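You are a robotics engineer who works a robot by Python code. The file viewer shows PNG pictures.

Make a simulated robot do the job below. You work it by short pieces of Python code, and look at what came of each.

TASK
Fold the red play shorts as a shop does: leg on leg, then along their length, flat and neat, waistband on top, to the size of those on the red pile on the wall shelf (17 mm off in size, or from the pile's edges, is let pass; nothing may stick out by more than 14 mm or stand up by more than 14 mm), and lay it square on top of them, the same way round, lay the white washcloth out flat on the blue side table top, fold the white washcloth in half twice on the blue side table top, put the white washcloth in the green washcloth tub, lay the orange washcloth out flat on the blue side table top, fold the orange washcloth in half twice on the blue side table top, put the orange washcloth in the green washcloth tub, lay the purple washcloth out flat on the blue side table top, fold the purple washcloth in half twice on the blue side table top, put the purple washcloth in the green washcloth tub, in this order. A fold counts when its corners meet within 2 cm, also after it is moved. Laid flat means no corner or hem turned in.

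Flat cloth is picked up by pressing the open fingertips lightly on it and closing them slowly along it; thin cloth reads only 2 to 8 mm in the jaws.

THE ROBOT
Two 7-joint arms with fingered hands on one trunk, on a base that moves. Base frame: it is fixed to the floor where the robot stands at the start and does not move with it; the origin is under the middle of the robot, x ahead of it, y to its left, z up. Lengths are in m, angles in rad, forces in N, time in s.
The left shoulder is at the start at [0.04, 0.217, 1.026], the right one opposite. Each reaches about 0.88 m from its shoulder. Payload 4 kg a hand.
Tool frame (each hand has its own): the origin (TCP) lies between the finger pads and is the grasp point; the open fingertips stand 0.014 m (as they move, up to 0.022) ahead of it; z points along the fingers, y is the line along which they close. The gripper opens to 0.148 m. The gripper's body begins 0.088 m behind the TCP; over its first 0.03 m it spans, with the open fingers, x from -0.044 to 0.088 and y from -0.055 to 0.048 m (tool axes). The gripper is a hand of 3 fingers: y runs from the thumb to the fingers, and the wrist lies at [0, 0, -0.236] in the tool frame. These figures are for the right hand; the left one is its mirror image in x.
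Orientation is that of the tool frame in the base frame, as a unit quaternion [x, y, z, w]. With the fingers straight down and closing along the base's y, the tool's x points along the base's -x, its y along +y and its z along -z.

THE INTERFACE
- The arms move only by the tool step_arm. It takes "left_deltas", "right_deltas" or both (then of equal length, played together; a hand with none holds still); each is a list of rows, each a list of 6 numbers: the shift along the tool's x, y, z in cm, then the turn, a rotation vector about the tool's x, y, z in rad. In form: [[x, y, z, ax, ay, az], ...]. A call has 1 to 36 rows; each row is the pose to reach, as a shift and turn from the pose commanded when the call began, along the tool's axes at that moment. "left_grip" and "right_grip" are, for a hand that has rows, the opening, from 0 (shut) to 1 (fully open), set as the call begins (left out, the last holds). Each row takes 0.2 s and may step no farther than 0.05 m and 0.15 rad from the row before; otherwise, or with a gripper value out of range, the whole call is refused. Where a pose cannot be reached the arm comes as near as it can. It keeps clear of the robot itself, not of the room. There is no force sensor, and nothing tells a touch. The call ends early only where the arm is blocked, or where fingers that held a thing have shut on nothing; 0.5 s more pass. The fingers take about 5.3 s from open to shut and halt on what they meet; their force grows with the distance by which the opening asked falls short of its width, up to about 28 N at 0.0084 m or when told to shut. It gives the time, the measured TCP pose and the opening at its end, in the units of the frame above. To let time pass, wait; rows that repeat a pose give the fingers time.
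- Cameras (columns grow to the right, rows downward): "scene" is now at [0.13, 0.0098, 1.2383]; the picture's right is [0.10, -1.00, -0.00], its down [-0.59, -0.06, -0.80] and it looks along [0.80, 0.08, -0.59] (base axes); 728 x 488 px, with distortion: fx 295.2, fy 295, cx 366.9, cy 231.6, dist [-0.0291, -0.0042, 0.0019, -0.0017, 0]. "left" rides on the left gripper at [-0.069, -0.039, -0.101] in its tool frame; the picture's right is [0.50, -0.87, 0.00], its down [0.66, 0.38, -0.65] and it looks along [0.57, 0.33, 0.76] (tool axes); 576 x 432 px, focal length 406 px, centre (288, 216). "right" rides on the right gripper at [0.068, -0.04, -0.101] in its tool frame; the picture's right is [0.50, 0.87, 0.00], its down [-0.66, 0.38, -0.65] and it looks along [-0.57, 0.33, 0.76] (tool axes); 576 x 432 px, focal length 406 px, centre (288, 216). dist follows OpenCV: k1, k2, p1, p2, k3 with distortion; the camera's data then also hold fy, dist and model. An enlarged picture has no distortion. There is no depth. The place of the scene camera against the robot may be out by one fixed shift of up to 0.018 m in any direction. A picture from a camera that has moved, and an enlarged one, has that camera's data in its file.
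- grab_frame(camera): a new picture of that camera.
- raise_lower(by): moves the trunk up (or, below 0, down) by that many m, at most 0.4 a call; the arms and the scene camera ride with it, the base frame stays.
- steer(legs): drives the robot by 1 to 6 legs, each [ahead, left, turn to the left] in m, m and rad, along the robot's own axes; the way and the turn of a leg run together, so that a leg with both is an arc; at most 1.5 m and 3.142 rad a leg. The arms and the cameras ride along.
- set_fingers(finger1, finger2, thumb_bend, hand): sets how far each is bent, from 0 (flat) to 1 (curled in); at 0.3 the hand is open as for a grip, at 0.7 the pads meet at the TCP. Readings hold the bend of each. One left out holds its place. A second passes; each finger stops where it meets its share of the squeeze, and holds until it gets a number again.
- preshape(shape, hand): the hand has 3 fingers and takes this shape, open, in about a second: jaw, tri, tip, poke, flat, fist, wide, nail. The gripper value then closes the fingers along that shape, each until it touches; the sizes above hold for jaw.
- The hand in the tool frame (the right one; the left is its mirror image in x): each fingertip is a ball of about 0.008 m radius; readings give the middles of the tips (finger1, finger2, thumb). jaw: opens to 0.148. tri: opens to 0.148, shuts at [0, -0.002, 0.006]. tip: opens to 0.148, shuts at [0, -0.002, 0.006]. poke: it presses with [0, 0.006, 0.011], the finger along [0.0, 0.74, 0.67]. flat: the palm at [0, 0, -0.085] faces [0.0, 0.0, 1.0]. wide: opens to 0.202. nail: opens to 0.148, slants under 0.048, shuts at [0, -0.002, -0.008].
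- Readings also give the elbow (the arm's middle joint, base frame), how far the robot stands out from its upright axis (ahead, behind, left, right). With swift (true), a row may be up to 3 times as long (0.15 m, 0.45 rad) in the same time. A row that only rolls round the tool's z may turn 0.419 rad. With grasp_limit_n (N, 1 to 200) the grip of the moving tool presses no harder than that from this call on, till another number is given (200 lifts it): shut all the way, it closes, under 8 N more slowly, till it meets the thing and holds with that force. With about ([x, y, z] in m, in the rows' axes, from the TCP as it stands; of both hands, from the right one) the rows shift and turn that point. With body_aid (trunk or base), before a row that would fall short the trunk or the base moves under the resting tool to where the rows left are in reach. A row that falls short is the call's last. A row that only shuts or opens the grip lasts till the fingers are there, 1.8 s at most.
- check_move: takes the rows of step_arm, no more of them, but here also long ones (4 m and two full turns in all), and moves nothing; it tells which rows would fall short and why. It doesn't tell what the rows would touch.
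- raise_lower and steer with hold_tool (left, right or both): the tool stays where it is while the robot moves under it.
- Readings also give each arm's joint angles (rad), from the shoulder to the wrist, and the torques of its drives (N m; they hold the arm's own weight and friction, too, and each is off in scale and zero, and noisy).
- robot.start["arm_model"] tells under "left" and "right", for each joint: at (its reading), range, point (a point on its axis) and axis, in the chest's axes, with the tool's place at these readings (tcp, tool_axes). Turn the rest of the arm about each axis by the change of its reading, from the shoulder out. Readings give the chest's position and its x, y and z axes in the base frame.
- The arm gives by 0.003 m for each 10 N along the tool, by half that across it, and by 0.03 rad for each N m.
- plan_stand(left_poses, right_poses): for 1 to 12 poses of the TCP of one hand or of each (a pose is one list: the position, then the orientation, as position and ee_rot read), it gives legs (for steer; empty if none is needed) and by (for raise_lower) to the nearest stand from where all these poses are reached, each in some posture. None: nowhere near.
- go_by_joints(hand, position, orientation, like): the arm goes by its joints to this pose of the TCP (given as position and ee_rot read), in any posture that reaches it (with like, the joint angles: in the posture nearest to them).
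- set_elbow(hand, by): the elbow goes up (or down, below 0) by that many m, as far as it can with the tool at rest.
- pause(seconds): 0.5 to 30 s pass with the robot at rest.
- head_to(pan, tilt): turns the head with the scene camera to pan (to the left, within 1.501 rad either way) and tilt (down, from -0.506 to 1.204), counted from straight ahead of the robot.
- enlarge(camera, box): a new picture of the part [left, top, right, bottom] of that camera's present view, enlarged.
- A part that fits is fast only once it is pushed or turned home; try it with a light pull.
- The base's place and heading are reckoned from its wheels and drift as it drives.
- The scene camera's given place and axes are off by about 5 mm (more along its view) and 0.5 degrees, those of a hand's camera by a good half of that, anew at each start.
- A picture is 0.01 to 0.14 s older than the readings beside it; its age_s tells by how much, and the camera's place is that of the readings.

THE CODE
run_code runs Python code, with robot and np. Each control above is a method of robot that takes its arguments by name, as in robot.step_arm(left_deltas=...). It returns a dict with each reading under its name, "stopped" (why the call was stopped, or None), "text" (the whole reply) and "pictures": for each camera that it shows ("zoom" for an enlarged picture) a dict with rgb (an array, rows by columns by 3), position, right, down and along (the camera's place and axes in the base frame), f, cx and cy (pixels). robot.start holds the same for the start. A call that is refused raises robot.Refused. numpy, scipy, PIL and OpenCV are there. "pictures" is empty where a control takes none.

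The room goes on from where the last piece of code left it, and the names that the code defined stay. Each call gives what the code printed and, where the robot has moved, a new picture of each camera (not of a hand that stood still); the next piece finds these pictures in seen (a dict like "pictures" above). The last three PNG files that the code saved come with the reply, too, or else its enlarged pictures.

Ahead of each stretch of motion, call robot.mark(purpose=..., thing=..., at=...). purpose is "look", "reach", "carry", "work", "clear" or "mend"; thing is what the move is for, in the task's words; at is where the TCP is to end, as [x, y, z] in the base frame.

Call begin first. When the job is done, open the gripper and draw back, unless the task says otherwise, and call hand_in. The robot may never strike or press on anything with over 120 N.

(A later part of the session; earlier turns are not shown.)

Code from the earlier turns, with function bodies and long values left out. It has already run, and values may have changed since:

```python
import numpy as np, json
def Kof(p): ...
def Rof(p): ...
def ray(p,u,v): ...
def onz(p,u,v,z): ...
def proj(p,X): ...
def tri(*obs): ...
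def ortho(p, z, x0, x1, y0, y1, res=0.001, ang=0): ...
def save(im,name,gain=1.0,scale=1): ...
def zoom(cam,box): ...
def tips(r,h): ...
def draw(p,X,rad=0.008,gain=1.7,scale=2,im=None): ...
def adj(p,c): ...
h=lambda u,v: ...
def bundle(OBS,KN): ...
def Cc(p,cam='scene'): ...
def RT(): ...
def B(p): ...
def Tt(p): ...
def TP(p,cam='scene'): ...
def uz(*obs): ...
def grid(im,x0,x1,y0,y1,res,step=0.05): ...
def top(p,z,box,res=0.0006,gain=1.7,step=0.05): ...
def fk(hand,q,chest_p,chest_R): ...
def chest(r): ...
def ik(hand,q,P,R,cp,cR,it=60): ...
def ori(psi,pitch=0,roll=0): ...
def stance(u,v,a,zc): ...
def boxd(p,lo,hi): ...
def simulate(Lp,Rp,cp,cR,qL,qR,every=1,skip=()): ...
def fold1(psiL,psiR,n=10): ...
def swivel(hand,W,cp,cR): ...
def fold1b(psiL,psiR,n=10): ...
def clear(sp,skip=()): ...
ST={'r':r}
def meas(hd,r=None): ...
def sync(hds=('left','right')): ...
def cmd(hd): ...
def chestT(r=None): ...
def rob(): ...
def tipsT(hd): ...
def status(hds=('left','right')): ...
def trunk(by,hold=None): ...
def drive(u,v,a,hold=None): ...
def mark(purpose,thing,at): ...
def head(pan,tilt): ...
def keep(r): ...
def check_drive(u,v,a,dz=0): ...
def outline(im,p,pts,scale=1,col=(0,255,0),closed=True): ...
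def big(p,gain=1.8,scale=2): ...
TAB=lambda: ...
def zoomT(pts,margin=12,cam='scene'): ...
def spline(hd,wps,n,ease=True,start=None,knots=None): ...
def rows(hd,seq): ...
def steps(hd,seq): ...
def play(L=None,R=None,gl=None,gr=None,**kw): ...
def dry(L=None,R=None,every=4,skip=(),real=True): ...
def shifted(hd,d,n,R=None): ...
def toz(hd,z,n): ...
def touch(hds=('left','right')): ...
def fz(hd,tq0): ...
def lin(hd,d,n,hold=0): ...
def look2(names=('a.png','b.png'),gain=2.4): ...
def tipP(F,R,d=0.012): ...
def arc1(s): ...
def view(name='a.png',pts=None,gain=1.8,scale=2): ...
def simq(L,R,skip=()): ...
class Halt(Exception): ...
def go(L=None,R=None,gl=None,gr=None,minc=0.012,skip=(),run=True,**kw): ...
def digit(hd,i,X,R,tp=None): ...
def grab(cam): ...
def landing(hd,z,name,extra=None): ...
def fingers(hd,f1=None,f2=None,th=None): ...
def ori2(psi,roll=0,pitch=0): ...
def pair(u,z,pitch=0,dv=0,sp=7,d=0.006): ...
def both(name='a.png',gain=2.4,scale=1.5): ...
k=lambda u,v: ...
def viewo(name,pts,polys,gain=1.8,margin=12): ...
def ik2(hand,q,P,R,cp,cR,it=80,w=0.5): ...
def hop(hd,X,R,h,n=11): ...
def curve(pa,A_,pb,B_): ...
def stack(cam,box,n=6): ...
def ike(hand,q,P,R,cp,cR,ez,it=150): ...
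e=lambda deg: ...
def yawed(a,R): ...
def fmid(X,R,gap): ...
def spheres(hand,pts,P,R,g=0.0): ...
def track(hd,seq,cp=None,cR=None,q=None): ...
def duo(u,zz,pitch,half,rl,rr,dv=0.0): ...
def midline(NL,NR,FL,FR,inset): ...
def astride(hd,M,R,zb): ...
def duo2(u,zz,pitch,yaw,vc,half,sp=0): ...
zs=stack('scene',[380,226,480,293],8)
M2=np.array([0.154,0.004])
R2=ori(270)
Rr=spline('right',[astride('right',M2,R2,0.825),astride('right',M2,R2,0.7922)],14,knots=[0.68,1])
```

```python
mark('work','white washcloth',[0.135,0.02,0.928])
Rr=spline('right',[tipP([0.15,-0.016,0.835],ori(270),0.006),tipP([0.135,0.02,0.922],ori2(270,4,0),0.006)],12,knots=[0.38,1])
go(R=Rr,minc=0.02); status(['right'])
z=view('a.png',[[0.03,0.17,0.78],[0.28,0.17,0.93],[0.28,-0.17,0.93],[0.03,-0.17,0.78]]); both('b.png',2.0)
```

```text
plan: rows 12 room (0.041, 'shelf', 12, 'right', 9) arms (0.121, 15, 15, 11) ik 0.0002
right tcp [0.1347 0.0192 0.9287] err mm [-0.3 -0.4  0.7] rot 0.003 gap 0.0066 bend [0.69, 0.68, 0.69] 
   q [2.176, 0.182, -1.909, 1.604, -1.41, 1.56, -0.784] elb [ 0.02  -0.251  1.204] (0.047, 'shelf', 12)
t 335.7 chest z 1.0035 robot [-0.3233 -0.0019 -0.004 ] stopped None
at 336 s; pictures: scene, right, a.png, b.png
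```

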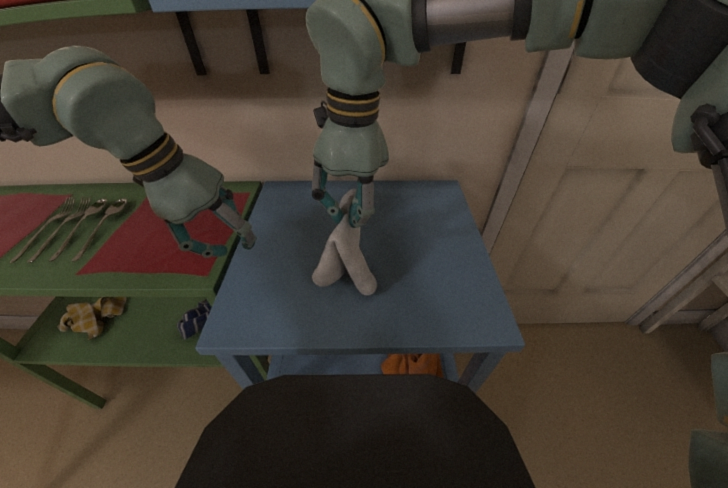

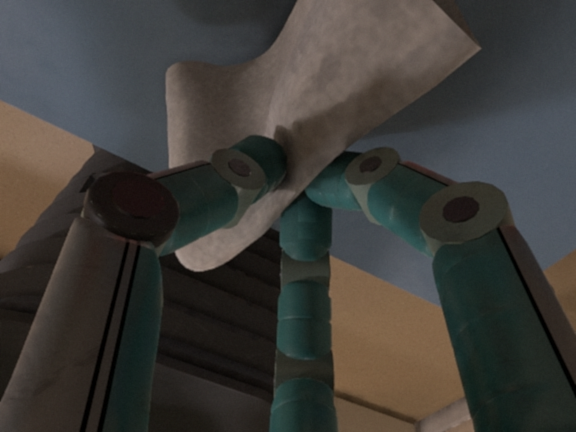

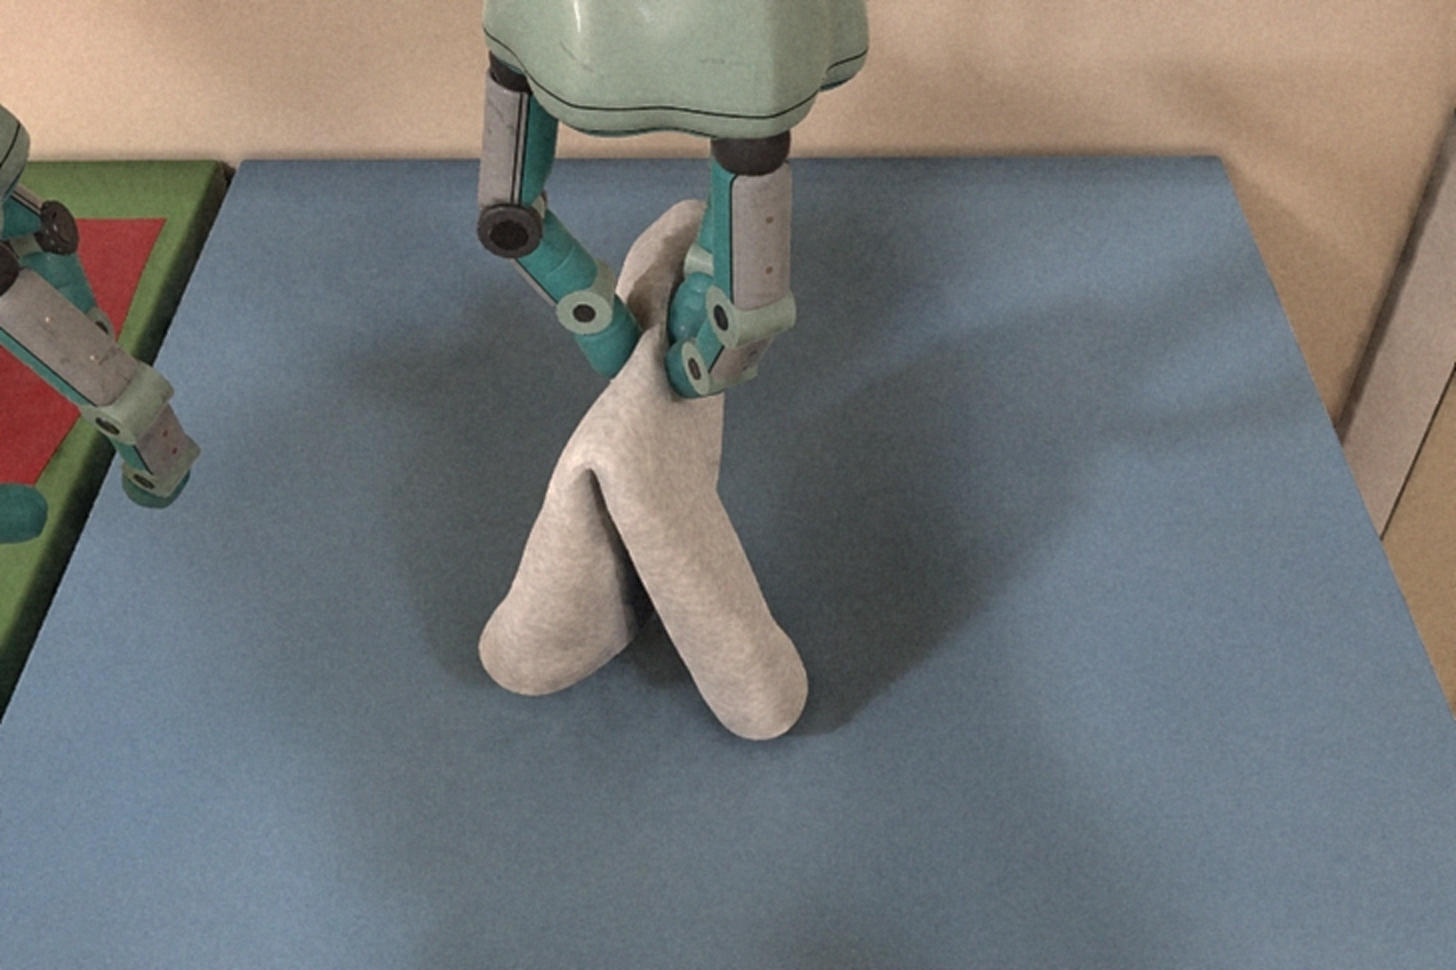

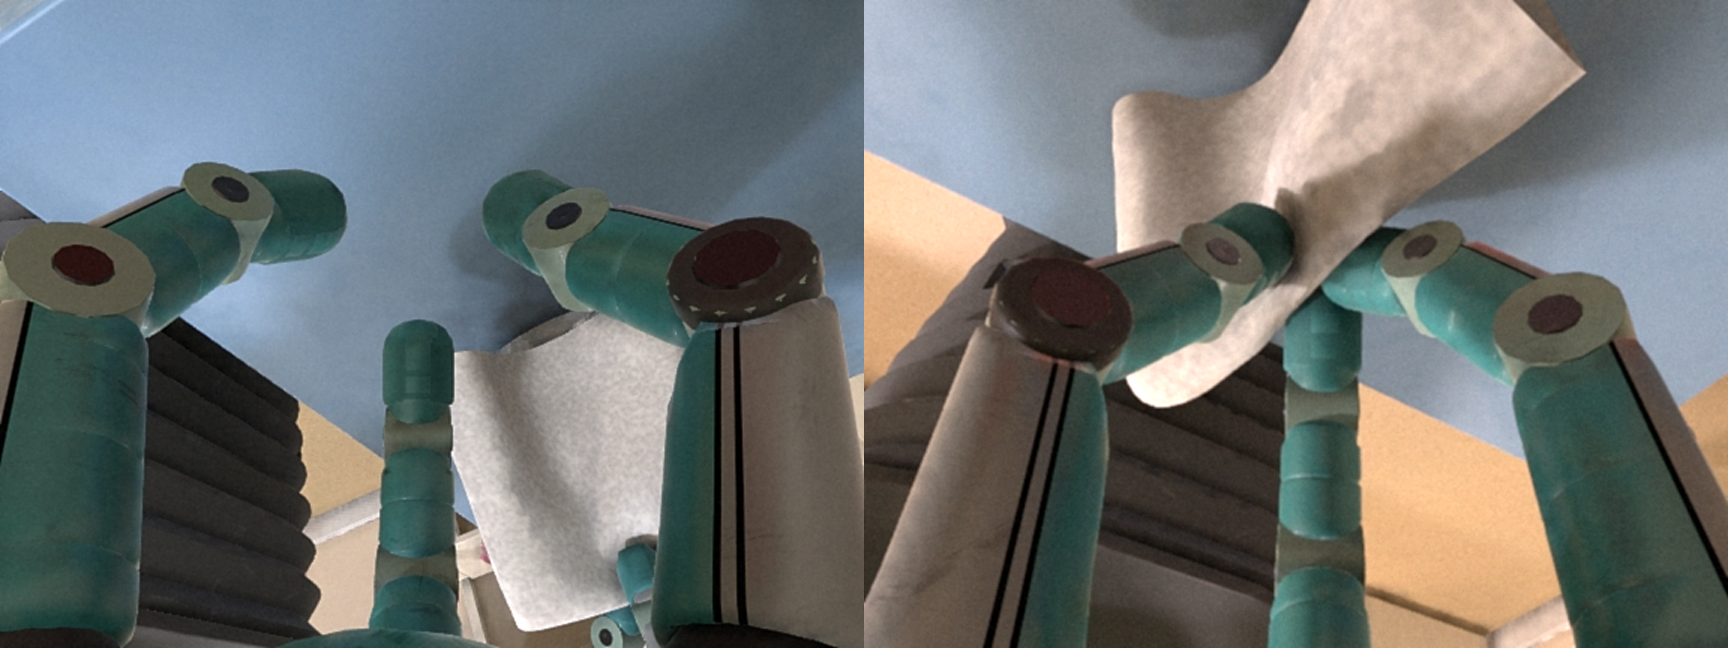

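```python
mark('work','white washcloth',[0.135,-0.119,0.808])
W=[tipP([0.135,v,zz],ori2(270,r_,0),0.006) for v,zz,r_ in[(0.04,0.922,32),(-0.005,0.897,40),(-0.055,0.866,42),(-0.098,0.828,42),(-0.116,0.804,42)]]
Rr=spline('right',W,22,knots=[0.24,0.46,0.66,0.85,1])
go(R=Rr,minc=0.02); status(['right'])
z=view('a.png',[[0.03,0.12,0.78],[0.28,0.12,0.78],[0.28,-0.2,0.78],[0.03,-0.2,0.78]]); both('b.png',2.0)
```

```text
plan: rows 22 room (0.042, 'shelf', 12, 'right', 0) arms (0.121, 15, 15, 0) ik 0.0002
right tcp [ 0.1339 -0.1207  0.809 ] err mm [-1.1 -0.6  0.5] rot 0.003 gap 0.0059 bend [0.69, 0.68, 0.69] 
   q [1.653, 0.944, -1.74, 1.941, -1.34, 1.019, -1.063] elb [-0.048 -0.492  1.018] (0.061, 'top', 15)
t 341.6 chest z 1.0025 robot [-0.3233 -0.0019 -0.004 ] stopped None
at 342 s; pictures: scene, right, a.png, b.png
```

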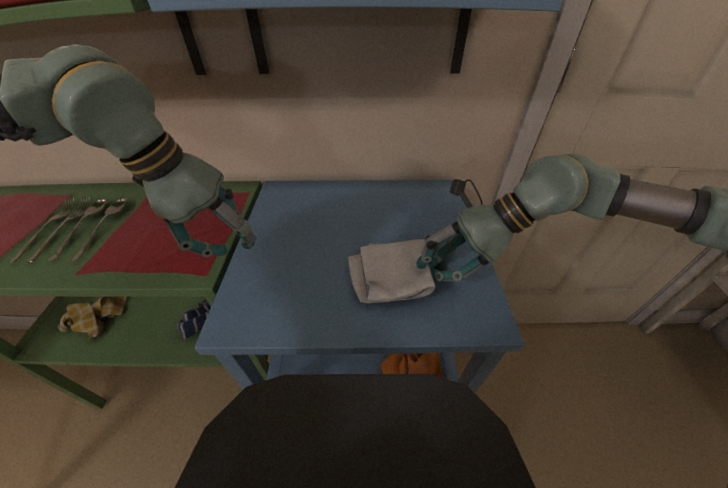

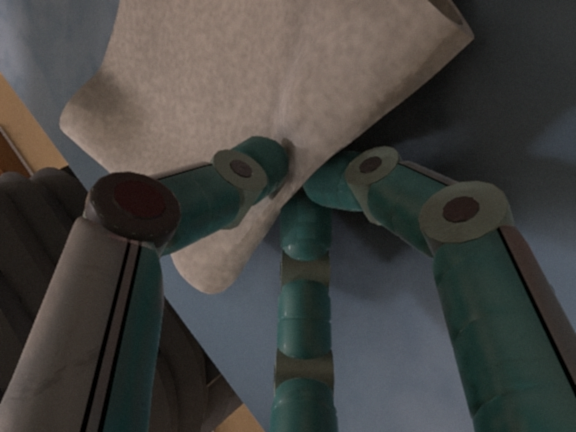

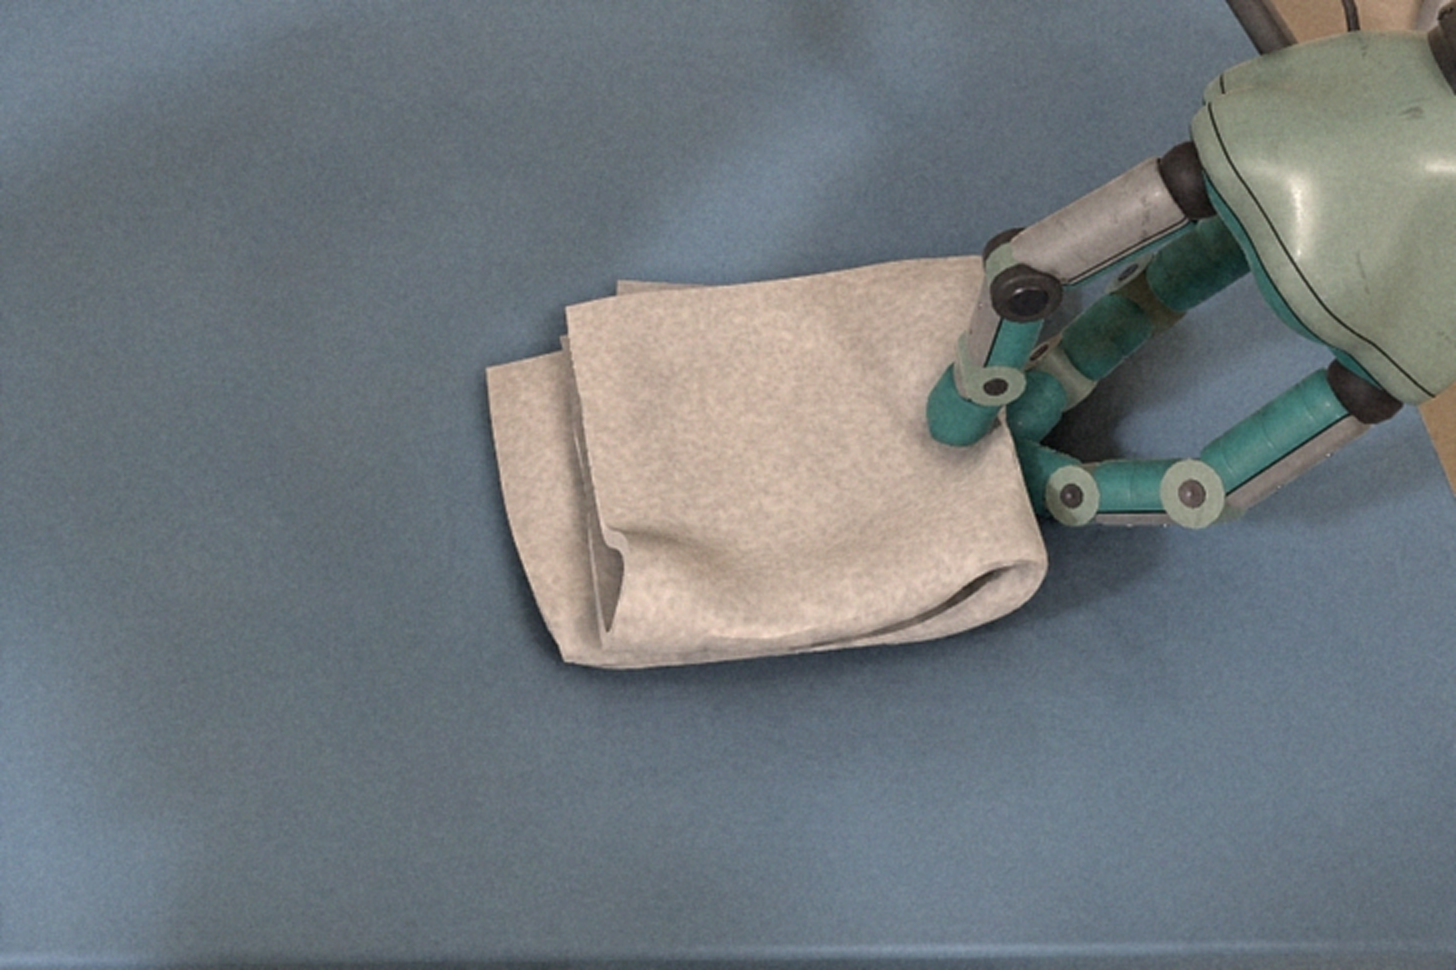

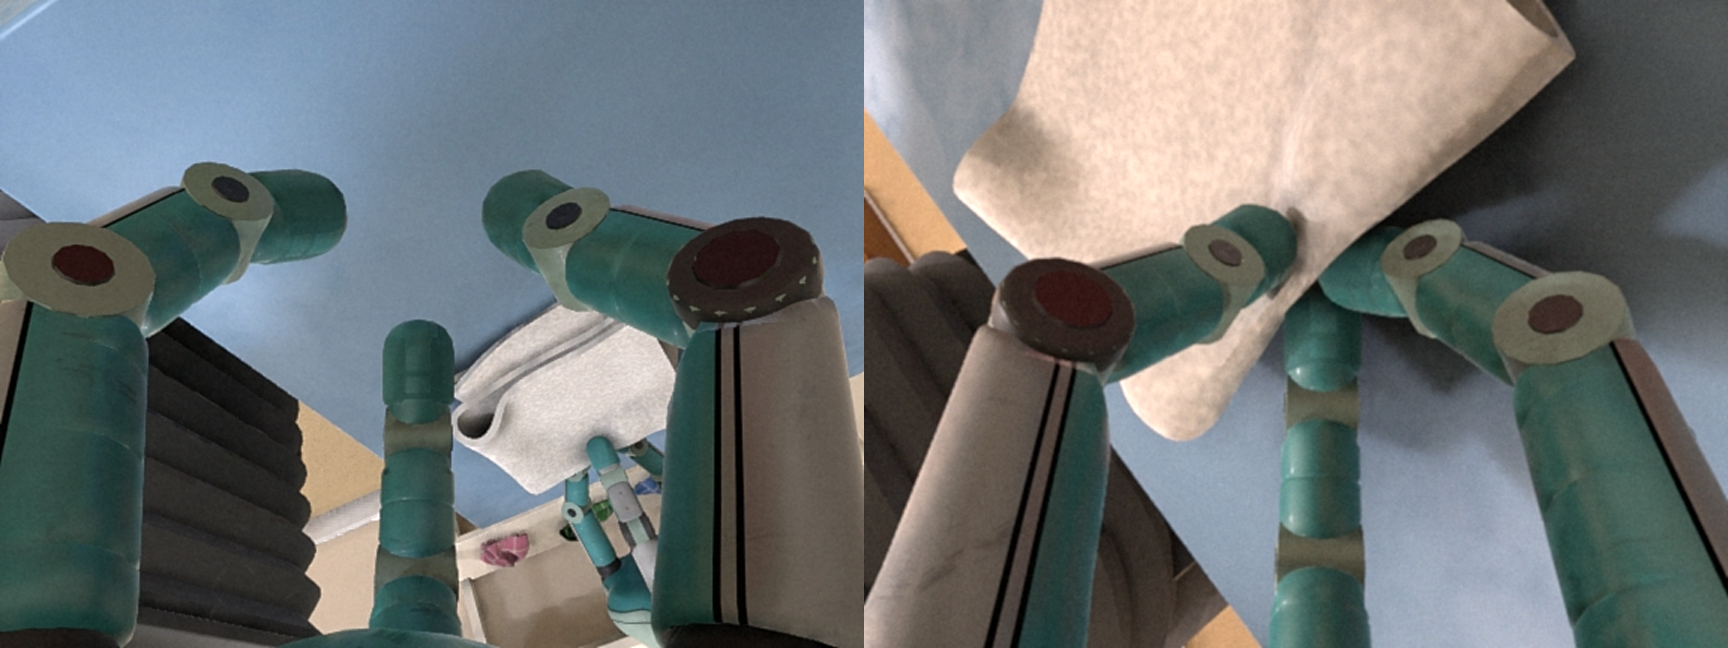

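```python
zs=stack('scene',[335,232,450,309],6); save(big(zs,2.2,2),'a.png')
zl=stack('left',[280,170,480,320],4); save(big(zl,2.2,2),'b.png')
for n,p,zz in(('1',(618,281),0.784),('2',(488,368),0.786),('3',(562,337),0.792),('4',(567,307),0.797),('tube low',(566,660),0.786),('tube up',(606,648),0.80)):
    print(n,onz(z,*h(*p),zz))
save(top(zs,0.79,(0.04,0.24,-0.15,0.05),0.00025,2.2,0.02),'c.png')
```

```text
1 [ 0.213  -0.0141  0.784 ]
2 [0.1751 0.0254 0.786 ]
3 [0.182  0.0032 0.792 ]
4 [0.1896 0.0016 0.797 ]
tube low [0.0734 0.0013 0.786 ]
tube up [ 0.0677 -0.0091  0.8   ]
at 342 s; pictures: a.png, b.png, c.png
```

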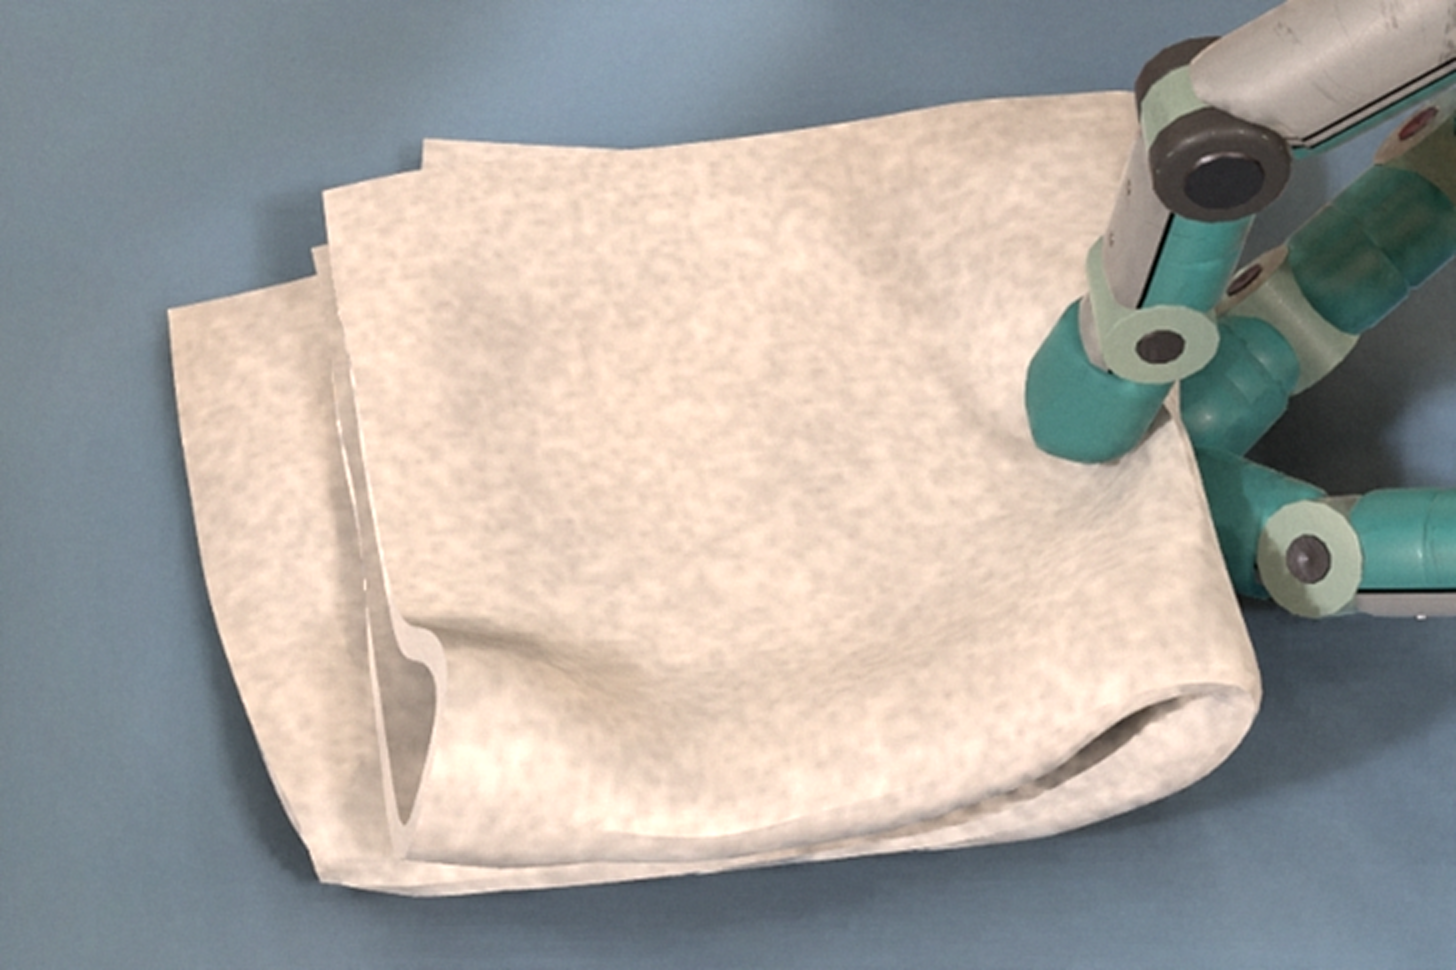

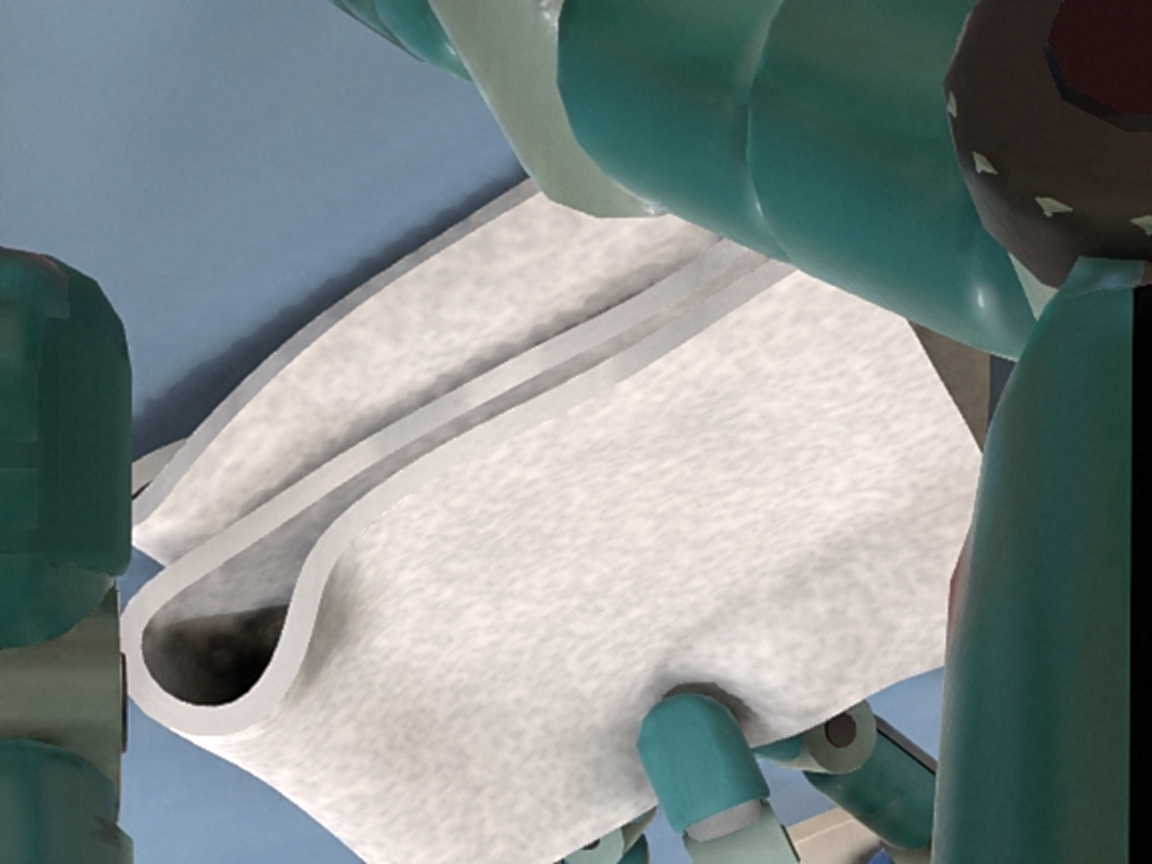

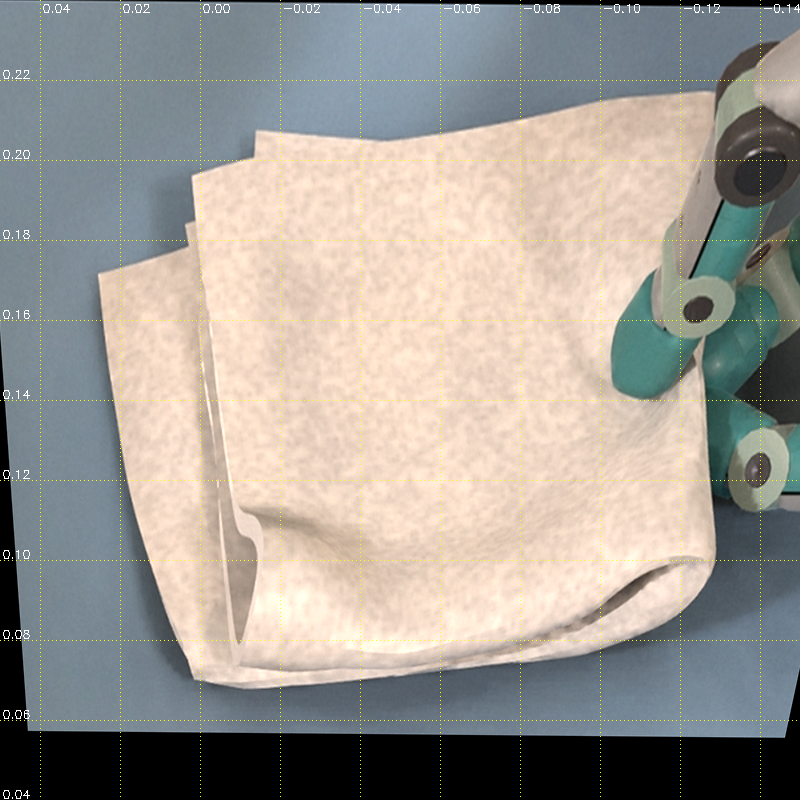

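```python
mark('mend','white washcloth',[0.135,-0.07,1.0])
W=[tipP([0.135,v,zz],ori2(270,r_,0),0.006) for v,zz,r_ in[(-0.10,0.85,45),(-0.075,0.92,52),(-0.07,0.995,58)]]
Rr=spline('right',W,14)
L=spline('left',[([0.125,0.115,0.93],ori2(90,-62,0))],14)
go(L=L,R=Rr,gl=0.05,minc=0.02); status()
z=view('a.png',[[0.03,0.14,0.82],[0.28,0.14,1.0],[0.28,-0.17,1.0],[0.03,-0.17,0.82]]); both('b.png',2.0)
```

```text
plan: rows 14 room (0.055, 'shelf', 12, 'right', 13) arms (0.177, 17, 17, 13) ik 0.0002
left tcp [0.1246 0.115  0.9308] err mm [-0.4 -0.   0.8] rot 0.002 gap 0.0484 bend [0.57, 0.56, 0.57] 
   q [1.67, 1.052, -1.569, 1.95, -0.941, 0.986, -1.234] elb [-0.076  0.522  1.024] (0.112, 'shelf', 12)
right tcp [ 0.1342 -0.0752  0.9989] err mm [-0.8 -0.1  0.7] rot 0.003 gap 0.0057 bend [0.69, 0.69, 0.69] 
   q [1.792, 0.911, -1.478, 1.868, -1.045, 1.117, -1.033] elb [-0.045 -0.484  1.061] (0.058, 'shelf', 18)
arms 0.177 t 344.9 chest z 1.0031 robot [-0.3233 -0.0019 -0.004 ] stopped None
at 345 s; pictures: scene, right, left, a.png, b.png
```

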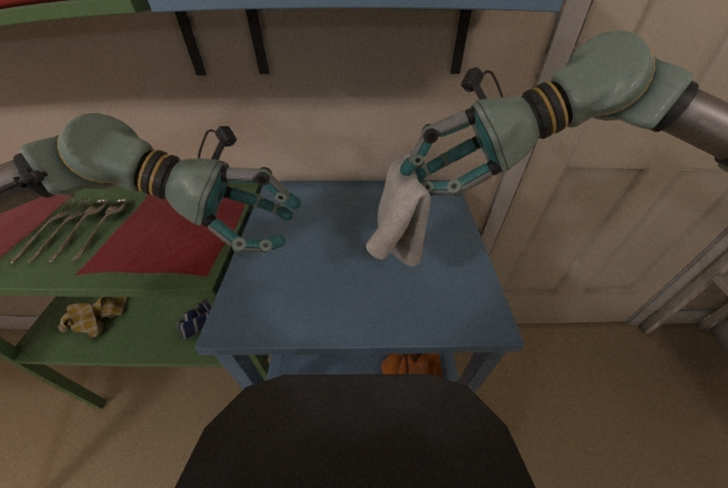

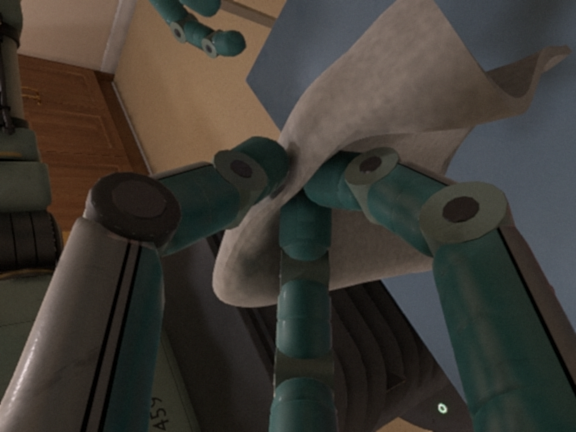

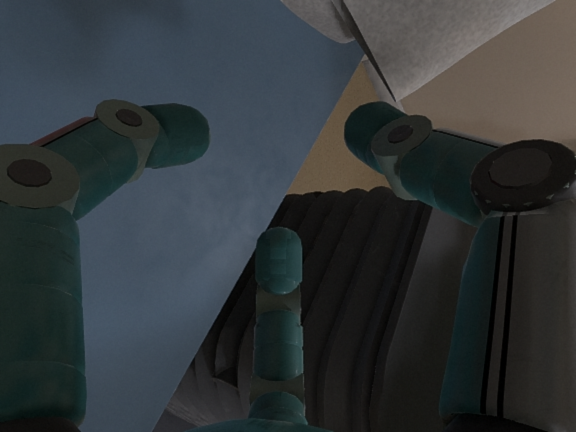

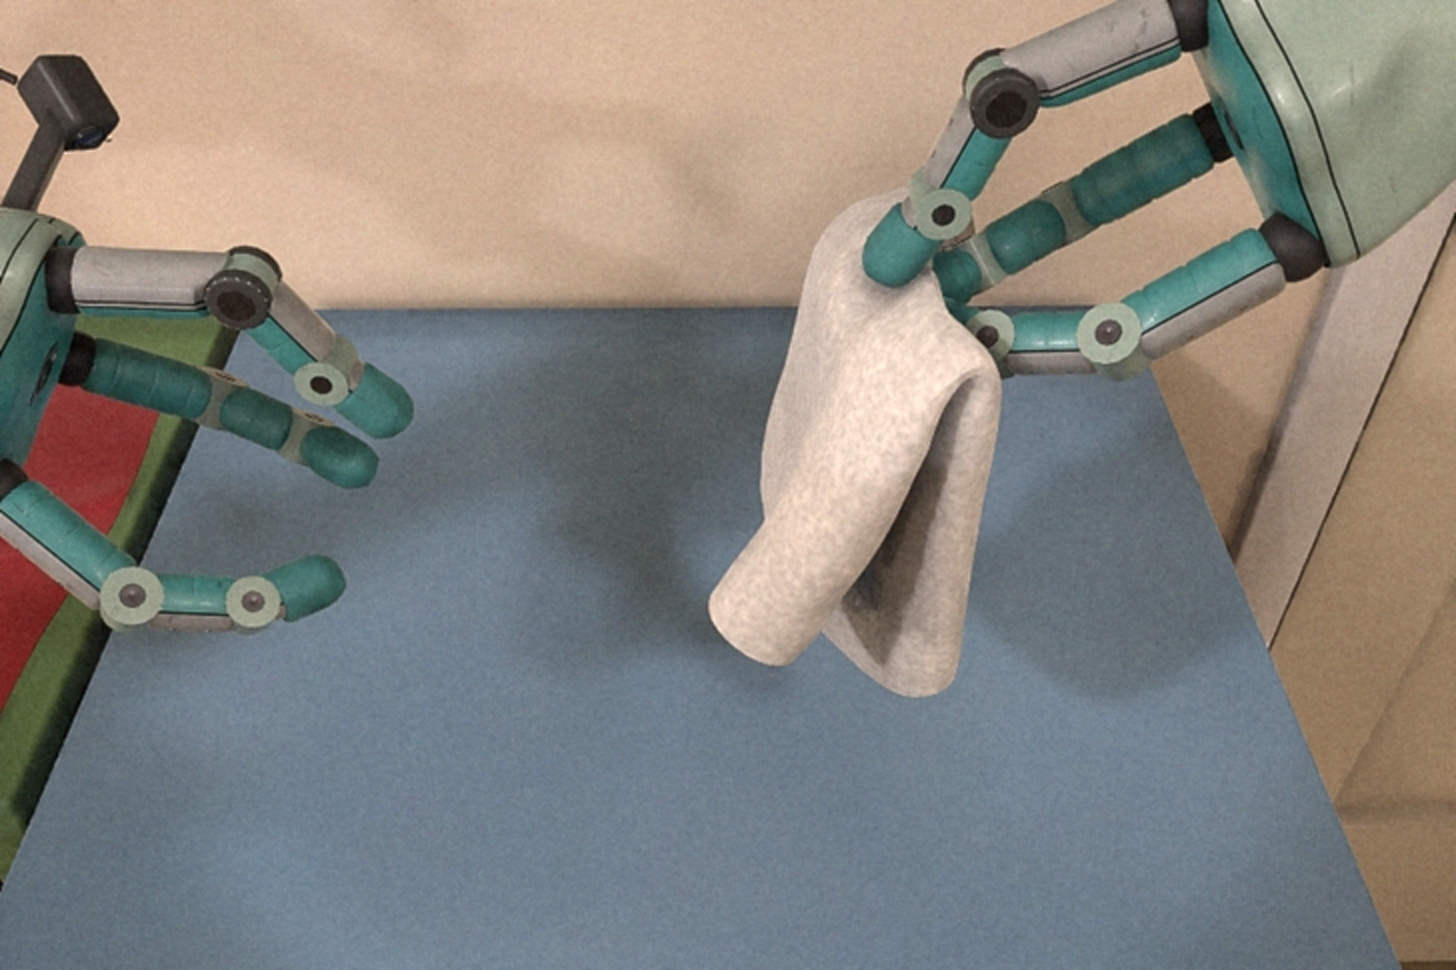

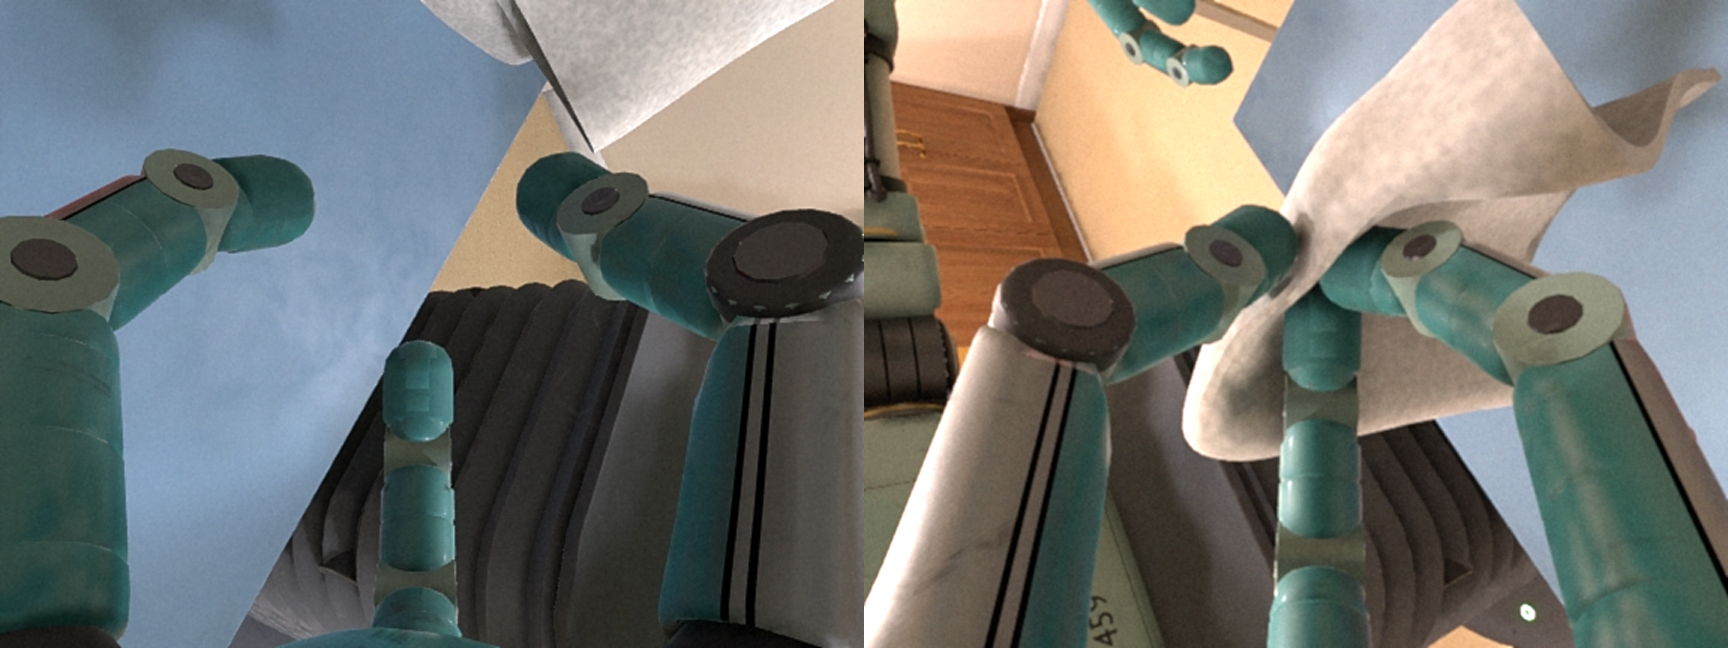

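```python
Lq=TP(grab('left'),'left'); Rq=TP(grab('right'),'right')
print('upper tube end',tri((z,*h(722,632)),(Lq,*k(595,150))), tri((z,*h(760,662)),(Lq,*k(595,150))))
print('ridge near end',tri((z,*h(978,366)),(Rq,*k(1200-864,445))))
print('lower tube end',tri((z,*h(920,696)),(Lq,*k(515,62))))
curve(z,[(780,560),(830,490),(880,430)],Lq,[np.array(p)*2/1.5 for p in[(595,150),(700,75),(830,2)]])
print('layer 1 corner'); o,d=ray(Rq,*k(1718-864,76)); print([np.round(o+d*t,3) for t in(0.14,0.17,0.2)])
```

```text
upper tube end (array([ 0.0705, -0.0124,  0.9147]), [0.0005, 0.0005]) (array([ 0.0636, -0.0239,  0.9088]), [0.0005, 0.0005])
ridge near end (array([ 0.0824, -0.08  ,  1.0043]), [0.0004, 0.0004])
lower tube end (array([ 0.0886, -0.0801,  0.8607]), [0.0006, 0.0006])
(780, 560) (array([ 0.0753, -0.0291,  0.9399]), [0.0001, 0.0001])
(830, 490) (array([ 0.0786, -0.0426,  0.9644]), [0.0, 0.0])
(880, 430) (array([ 0.0793, -0.055 ,  0.9858]), [0.0003, 0.0003])
layer 1 corner
[array([ 0.206, -0.09 ,  0.958]), array([ 0.207, -0.079,  0.93 ]), array([ 0.208, -0.068,  0.902])]
at 345 s; pictures: none, as the robot has not moved
```

```python
mark('mend','white washcloth',[0.12,-0.09,1.115])
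Rr=spline('right',[([0.125,-0.085,1.06],ori2(315,22,4)),([0.12,-0.09,1.115],ori2(368,0,3))],17)
Rl=yawed(-62,ori(270,70))
L=spline('left',[([0.11,0.085,0.97],ori2(185,-60,12)),([0.10,0.055,1.01],Rl)],24)
dry(L=L,R=Rr,every=4)
```

```text
left rows 24 max step (np.float64(0.011), 0.089)
right rows 17 max step (np.float64(0.0085), 0.135)
0  | l e0.000 q4 1.93 q6 0.99 q7 -1.23 elb [-0.07  0.52  1.02] (0.112, 'shelf', 12) | r e0.000 q4 1.84 q6 1.15 q7 -1.07 elb [-0.04 -0.48  1.06] (0.051, 'shelf', 12) | arms 0.178 (17, 17)
4  | l e0.000 q4 1.96 q6 0.92 q7 -0.88 elb [-0.08  0.52  1.03] (0.116, 'shelf', 12) | r e0.000 q4 1.71 q6 1.52 q7 -1.44 elb [-0.03 -0.44  1.13] (0.03, 'shelf', 18) | arms 0.190 (17, 17)
8  | l e0.000 q4 2.00 q6 0.85 q7 -0.48 elb [-0.08  0.52  1.04] (0.117, 'shelf', 12) | r e0.000 q4 1.64 q6 1.77 q7 -1.86 elb [-0.03 -0.39  1.2 ] (0.064, 'shelf', 15) | arms 0.197 (17, 17)
12  | l e0.000 q4 2.05 q6 0.77 q7 -0.05 elb [-0.08  0.52  1.06] (0.116, 'shelf', 12) | r e0.000 q4 1.46 q6 2.05 q7 -2.56 elb [-0.04 -0.34  1.24] (0.062, 'shelf', 15) | arms 0.200 (17, 17)
16  | l e0.000 q4 2.08 q6 0.71 q7 0.38 elb [-0.08  0.51  1.09] (0.114, 'shelf', 12) | r e0.022 q4 1.38 q6 2.17 q7 -2.97 elb [-0.05 -0.3   1.27] (0.072, 'shelf', 15) | arms 0.195 (17, 17)
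20  | l e0.000 q4 2.30 q6 0.19 q7 1.08 elb [-0.11  0.51  1.15] (0.16, 'shelf', 15) | r e0.022 q4 1.38 q6 2.17 q7 -2.97 elb [-0.05 -0.3   1.27] (0.072, 'shelf', 15) | arms 0.167 (17, 17)
23  | l e0.001 q4 2.42 q6 -0.24 q7 1.17 elb [-0.12  0.47  1.22] (0.167, 'shelf', 15) | r e0.022 q4 1.38 q6 2.17 q7 -2.97 elb [-0.05 -0.3   1.27] (0.072, 'shelf', 15) | arms 0.147 (17, 17)
every row is in reach
left fingertips at the last pose, as now bent (base frame): [[0.477, 0.093, 0.982], [0.482, 0.074, 1.036], [0.527, 0.097, 1.009]]
right fingertips at the last pose, as now bent (base frame): [[0.49, -0.048, 1.11], [0.489, -0.061, 1.11], [0.469, -0.052, 1.107]]
at 345 s; pictures: scene
```

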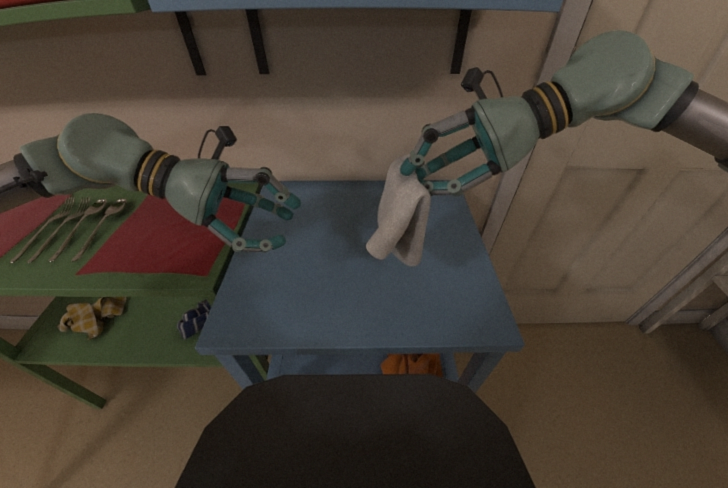

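```python
Rr=spline('right',[([0.125,-0.085,1.06],ori2(312,22,4)),([0.12,-0.09,1.115],ori2(358,0,3))],17)
Rl=yawed(-66,ori(270,64))
L=spline('left',[([0.115,0.075,1.005],Rl)],17)
go(L=L,R=Rr,gl=0.042,minc=0.02); status()
z=view('a.png',[[0.03,0.10,0.9],[0.22,0.10,1.13],[0.22,-0.2,1.13],[0.03,-0.2,0.9]]); both('b.png',2.0)
```

```text
plan: rows 17 room (0.027, 'shelf', 18, 'right', 3) arms (0.163, 17, 17, 16) ik 0.0001
left tcp [0.1142 0.0754 1.0053] err mm [-0.8  0.4  0.3] rot 0.006 gap 0.0427 bend [0.59, 0.59, 0.58] 
   q [2.531, 0.895, -2.4, 2.302, -0.784, 0.134, 1.11] elb [-0.124  0.493  1.192] (0.146, 'shelf', 15)
right tcp [ 0.1189 -0.0899  1.1159] err mm [-1.1  0.1  0.9] rot 0.003 gap 0.0046 bend [0.7, 0.67, 0.69] 
   q [2.457, 0.34, -1.833, 1.398, -1.583, 2.182, -2.857] elb [-0.056 -0.307  1.275] (0.074, 'shelf', 15)
arms 0.164 t 349.8 chest z 1.0039 robot [-0.3233 -0.0019 -0.004 ] stopped None
at 350 s; pictures: scene, right, left, a.png, b.png
```

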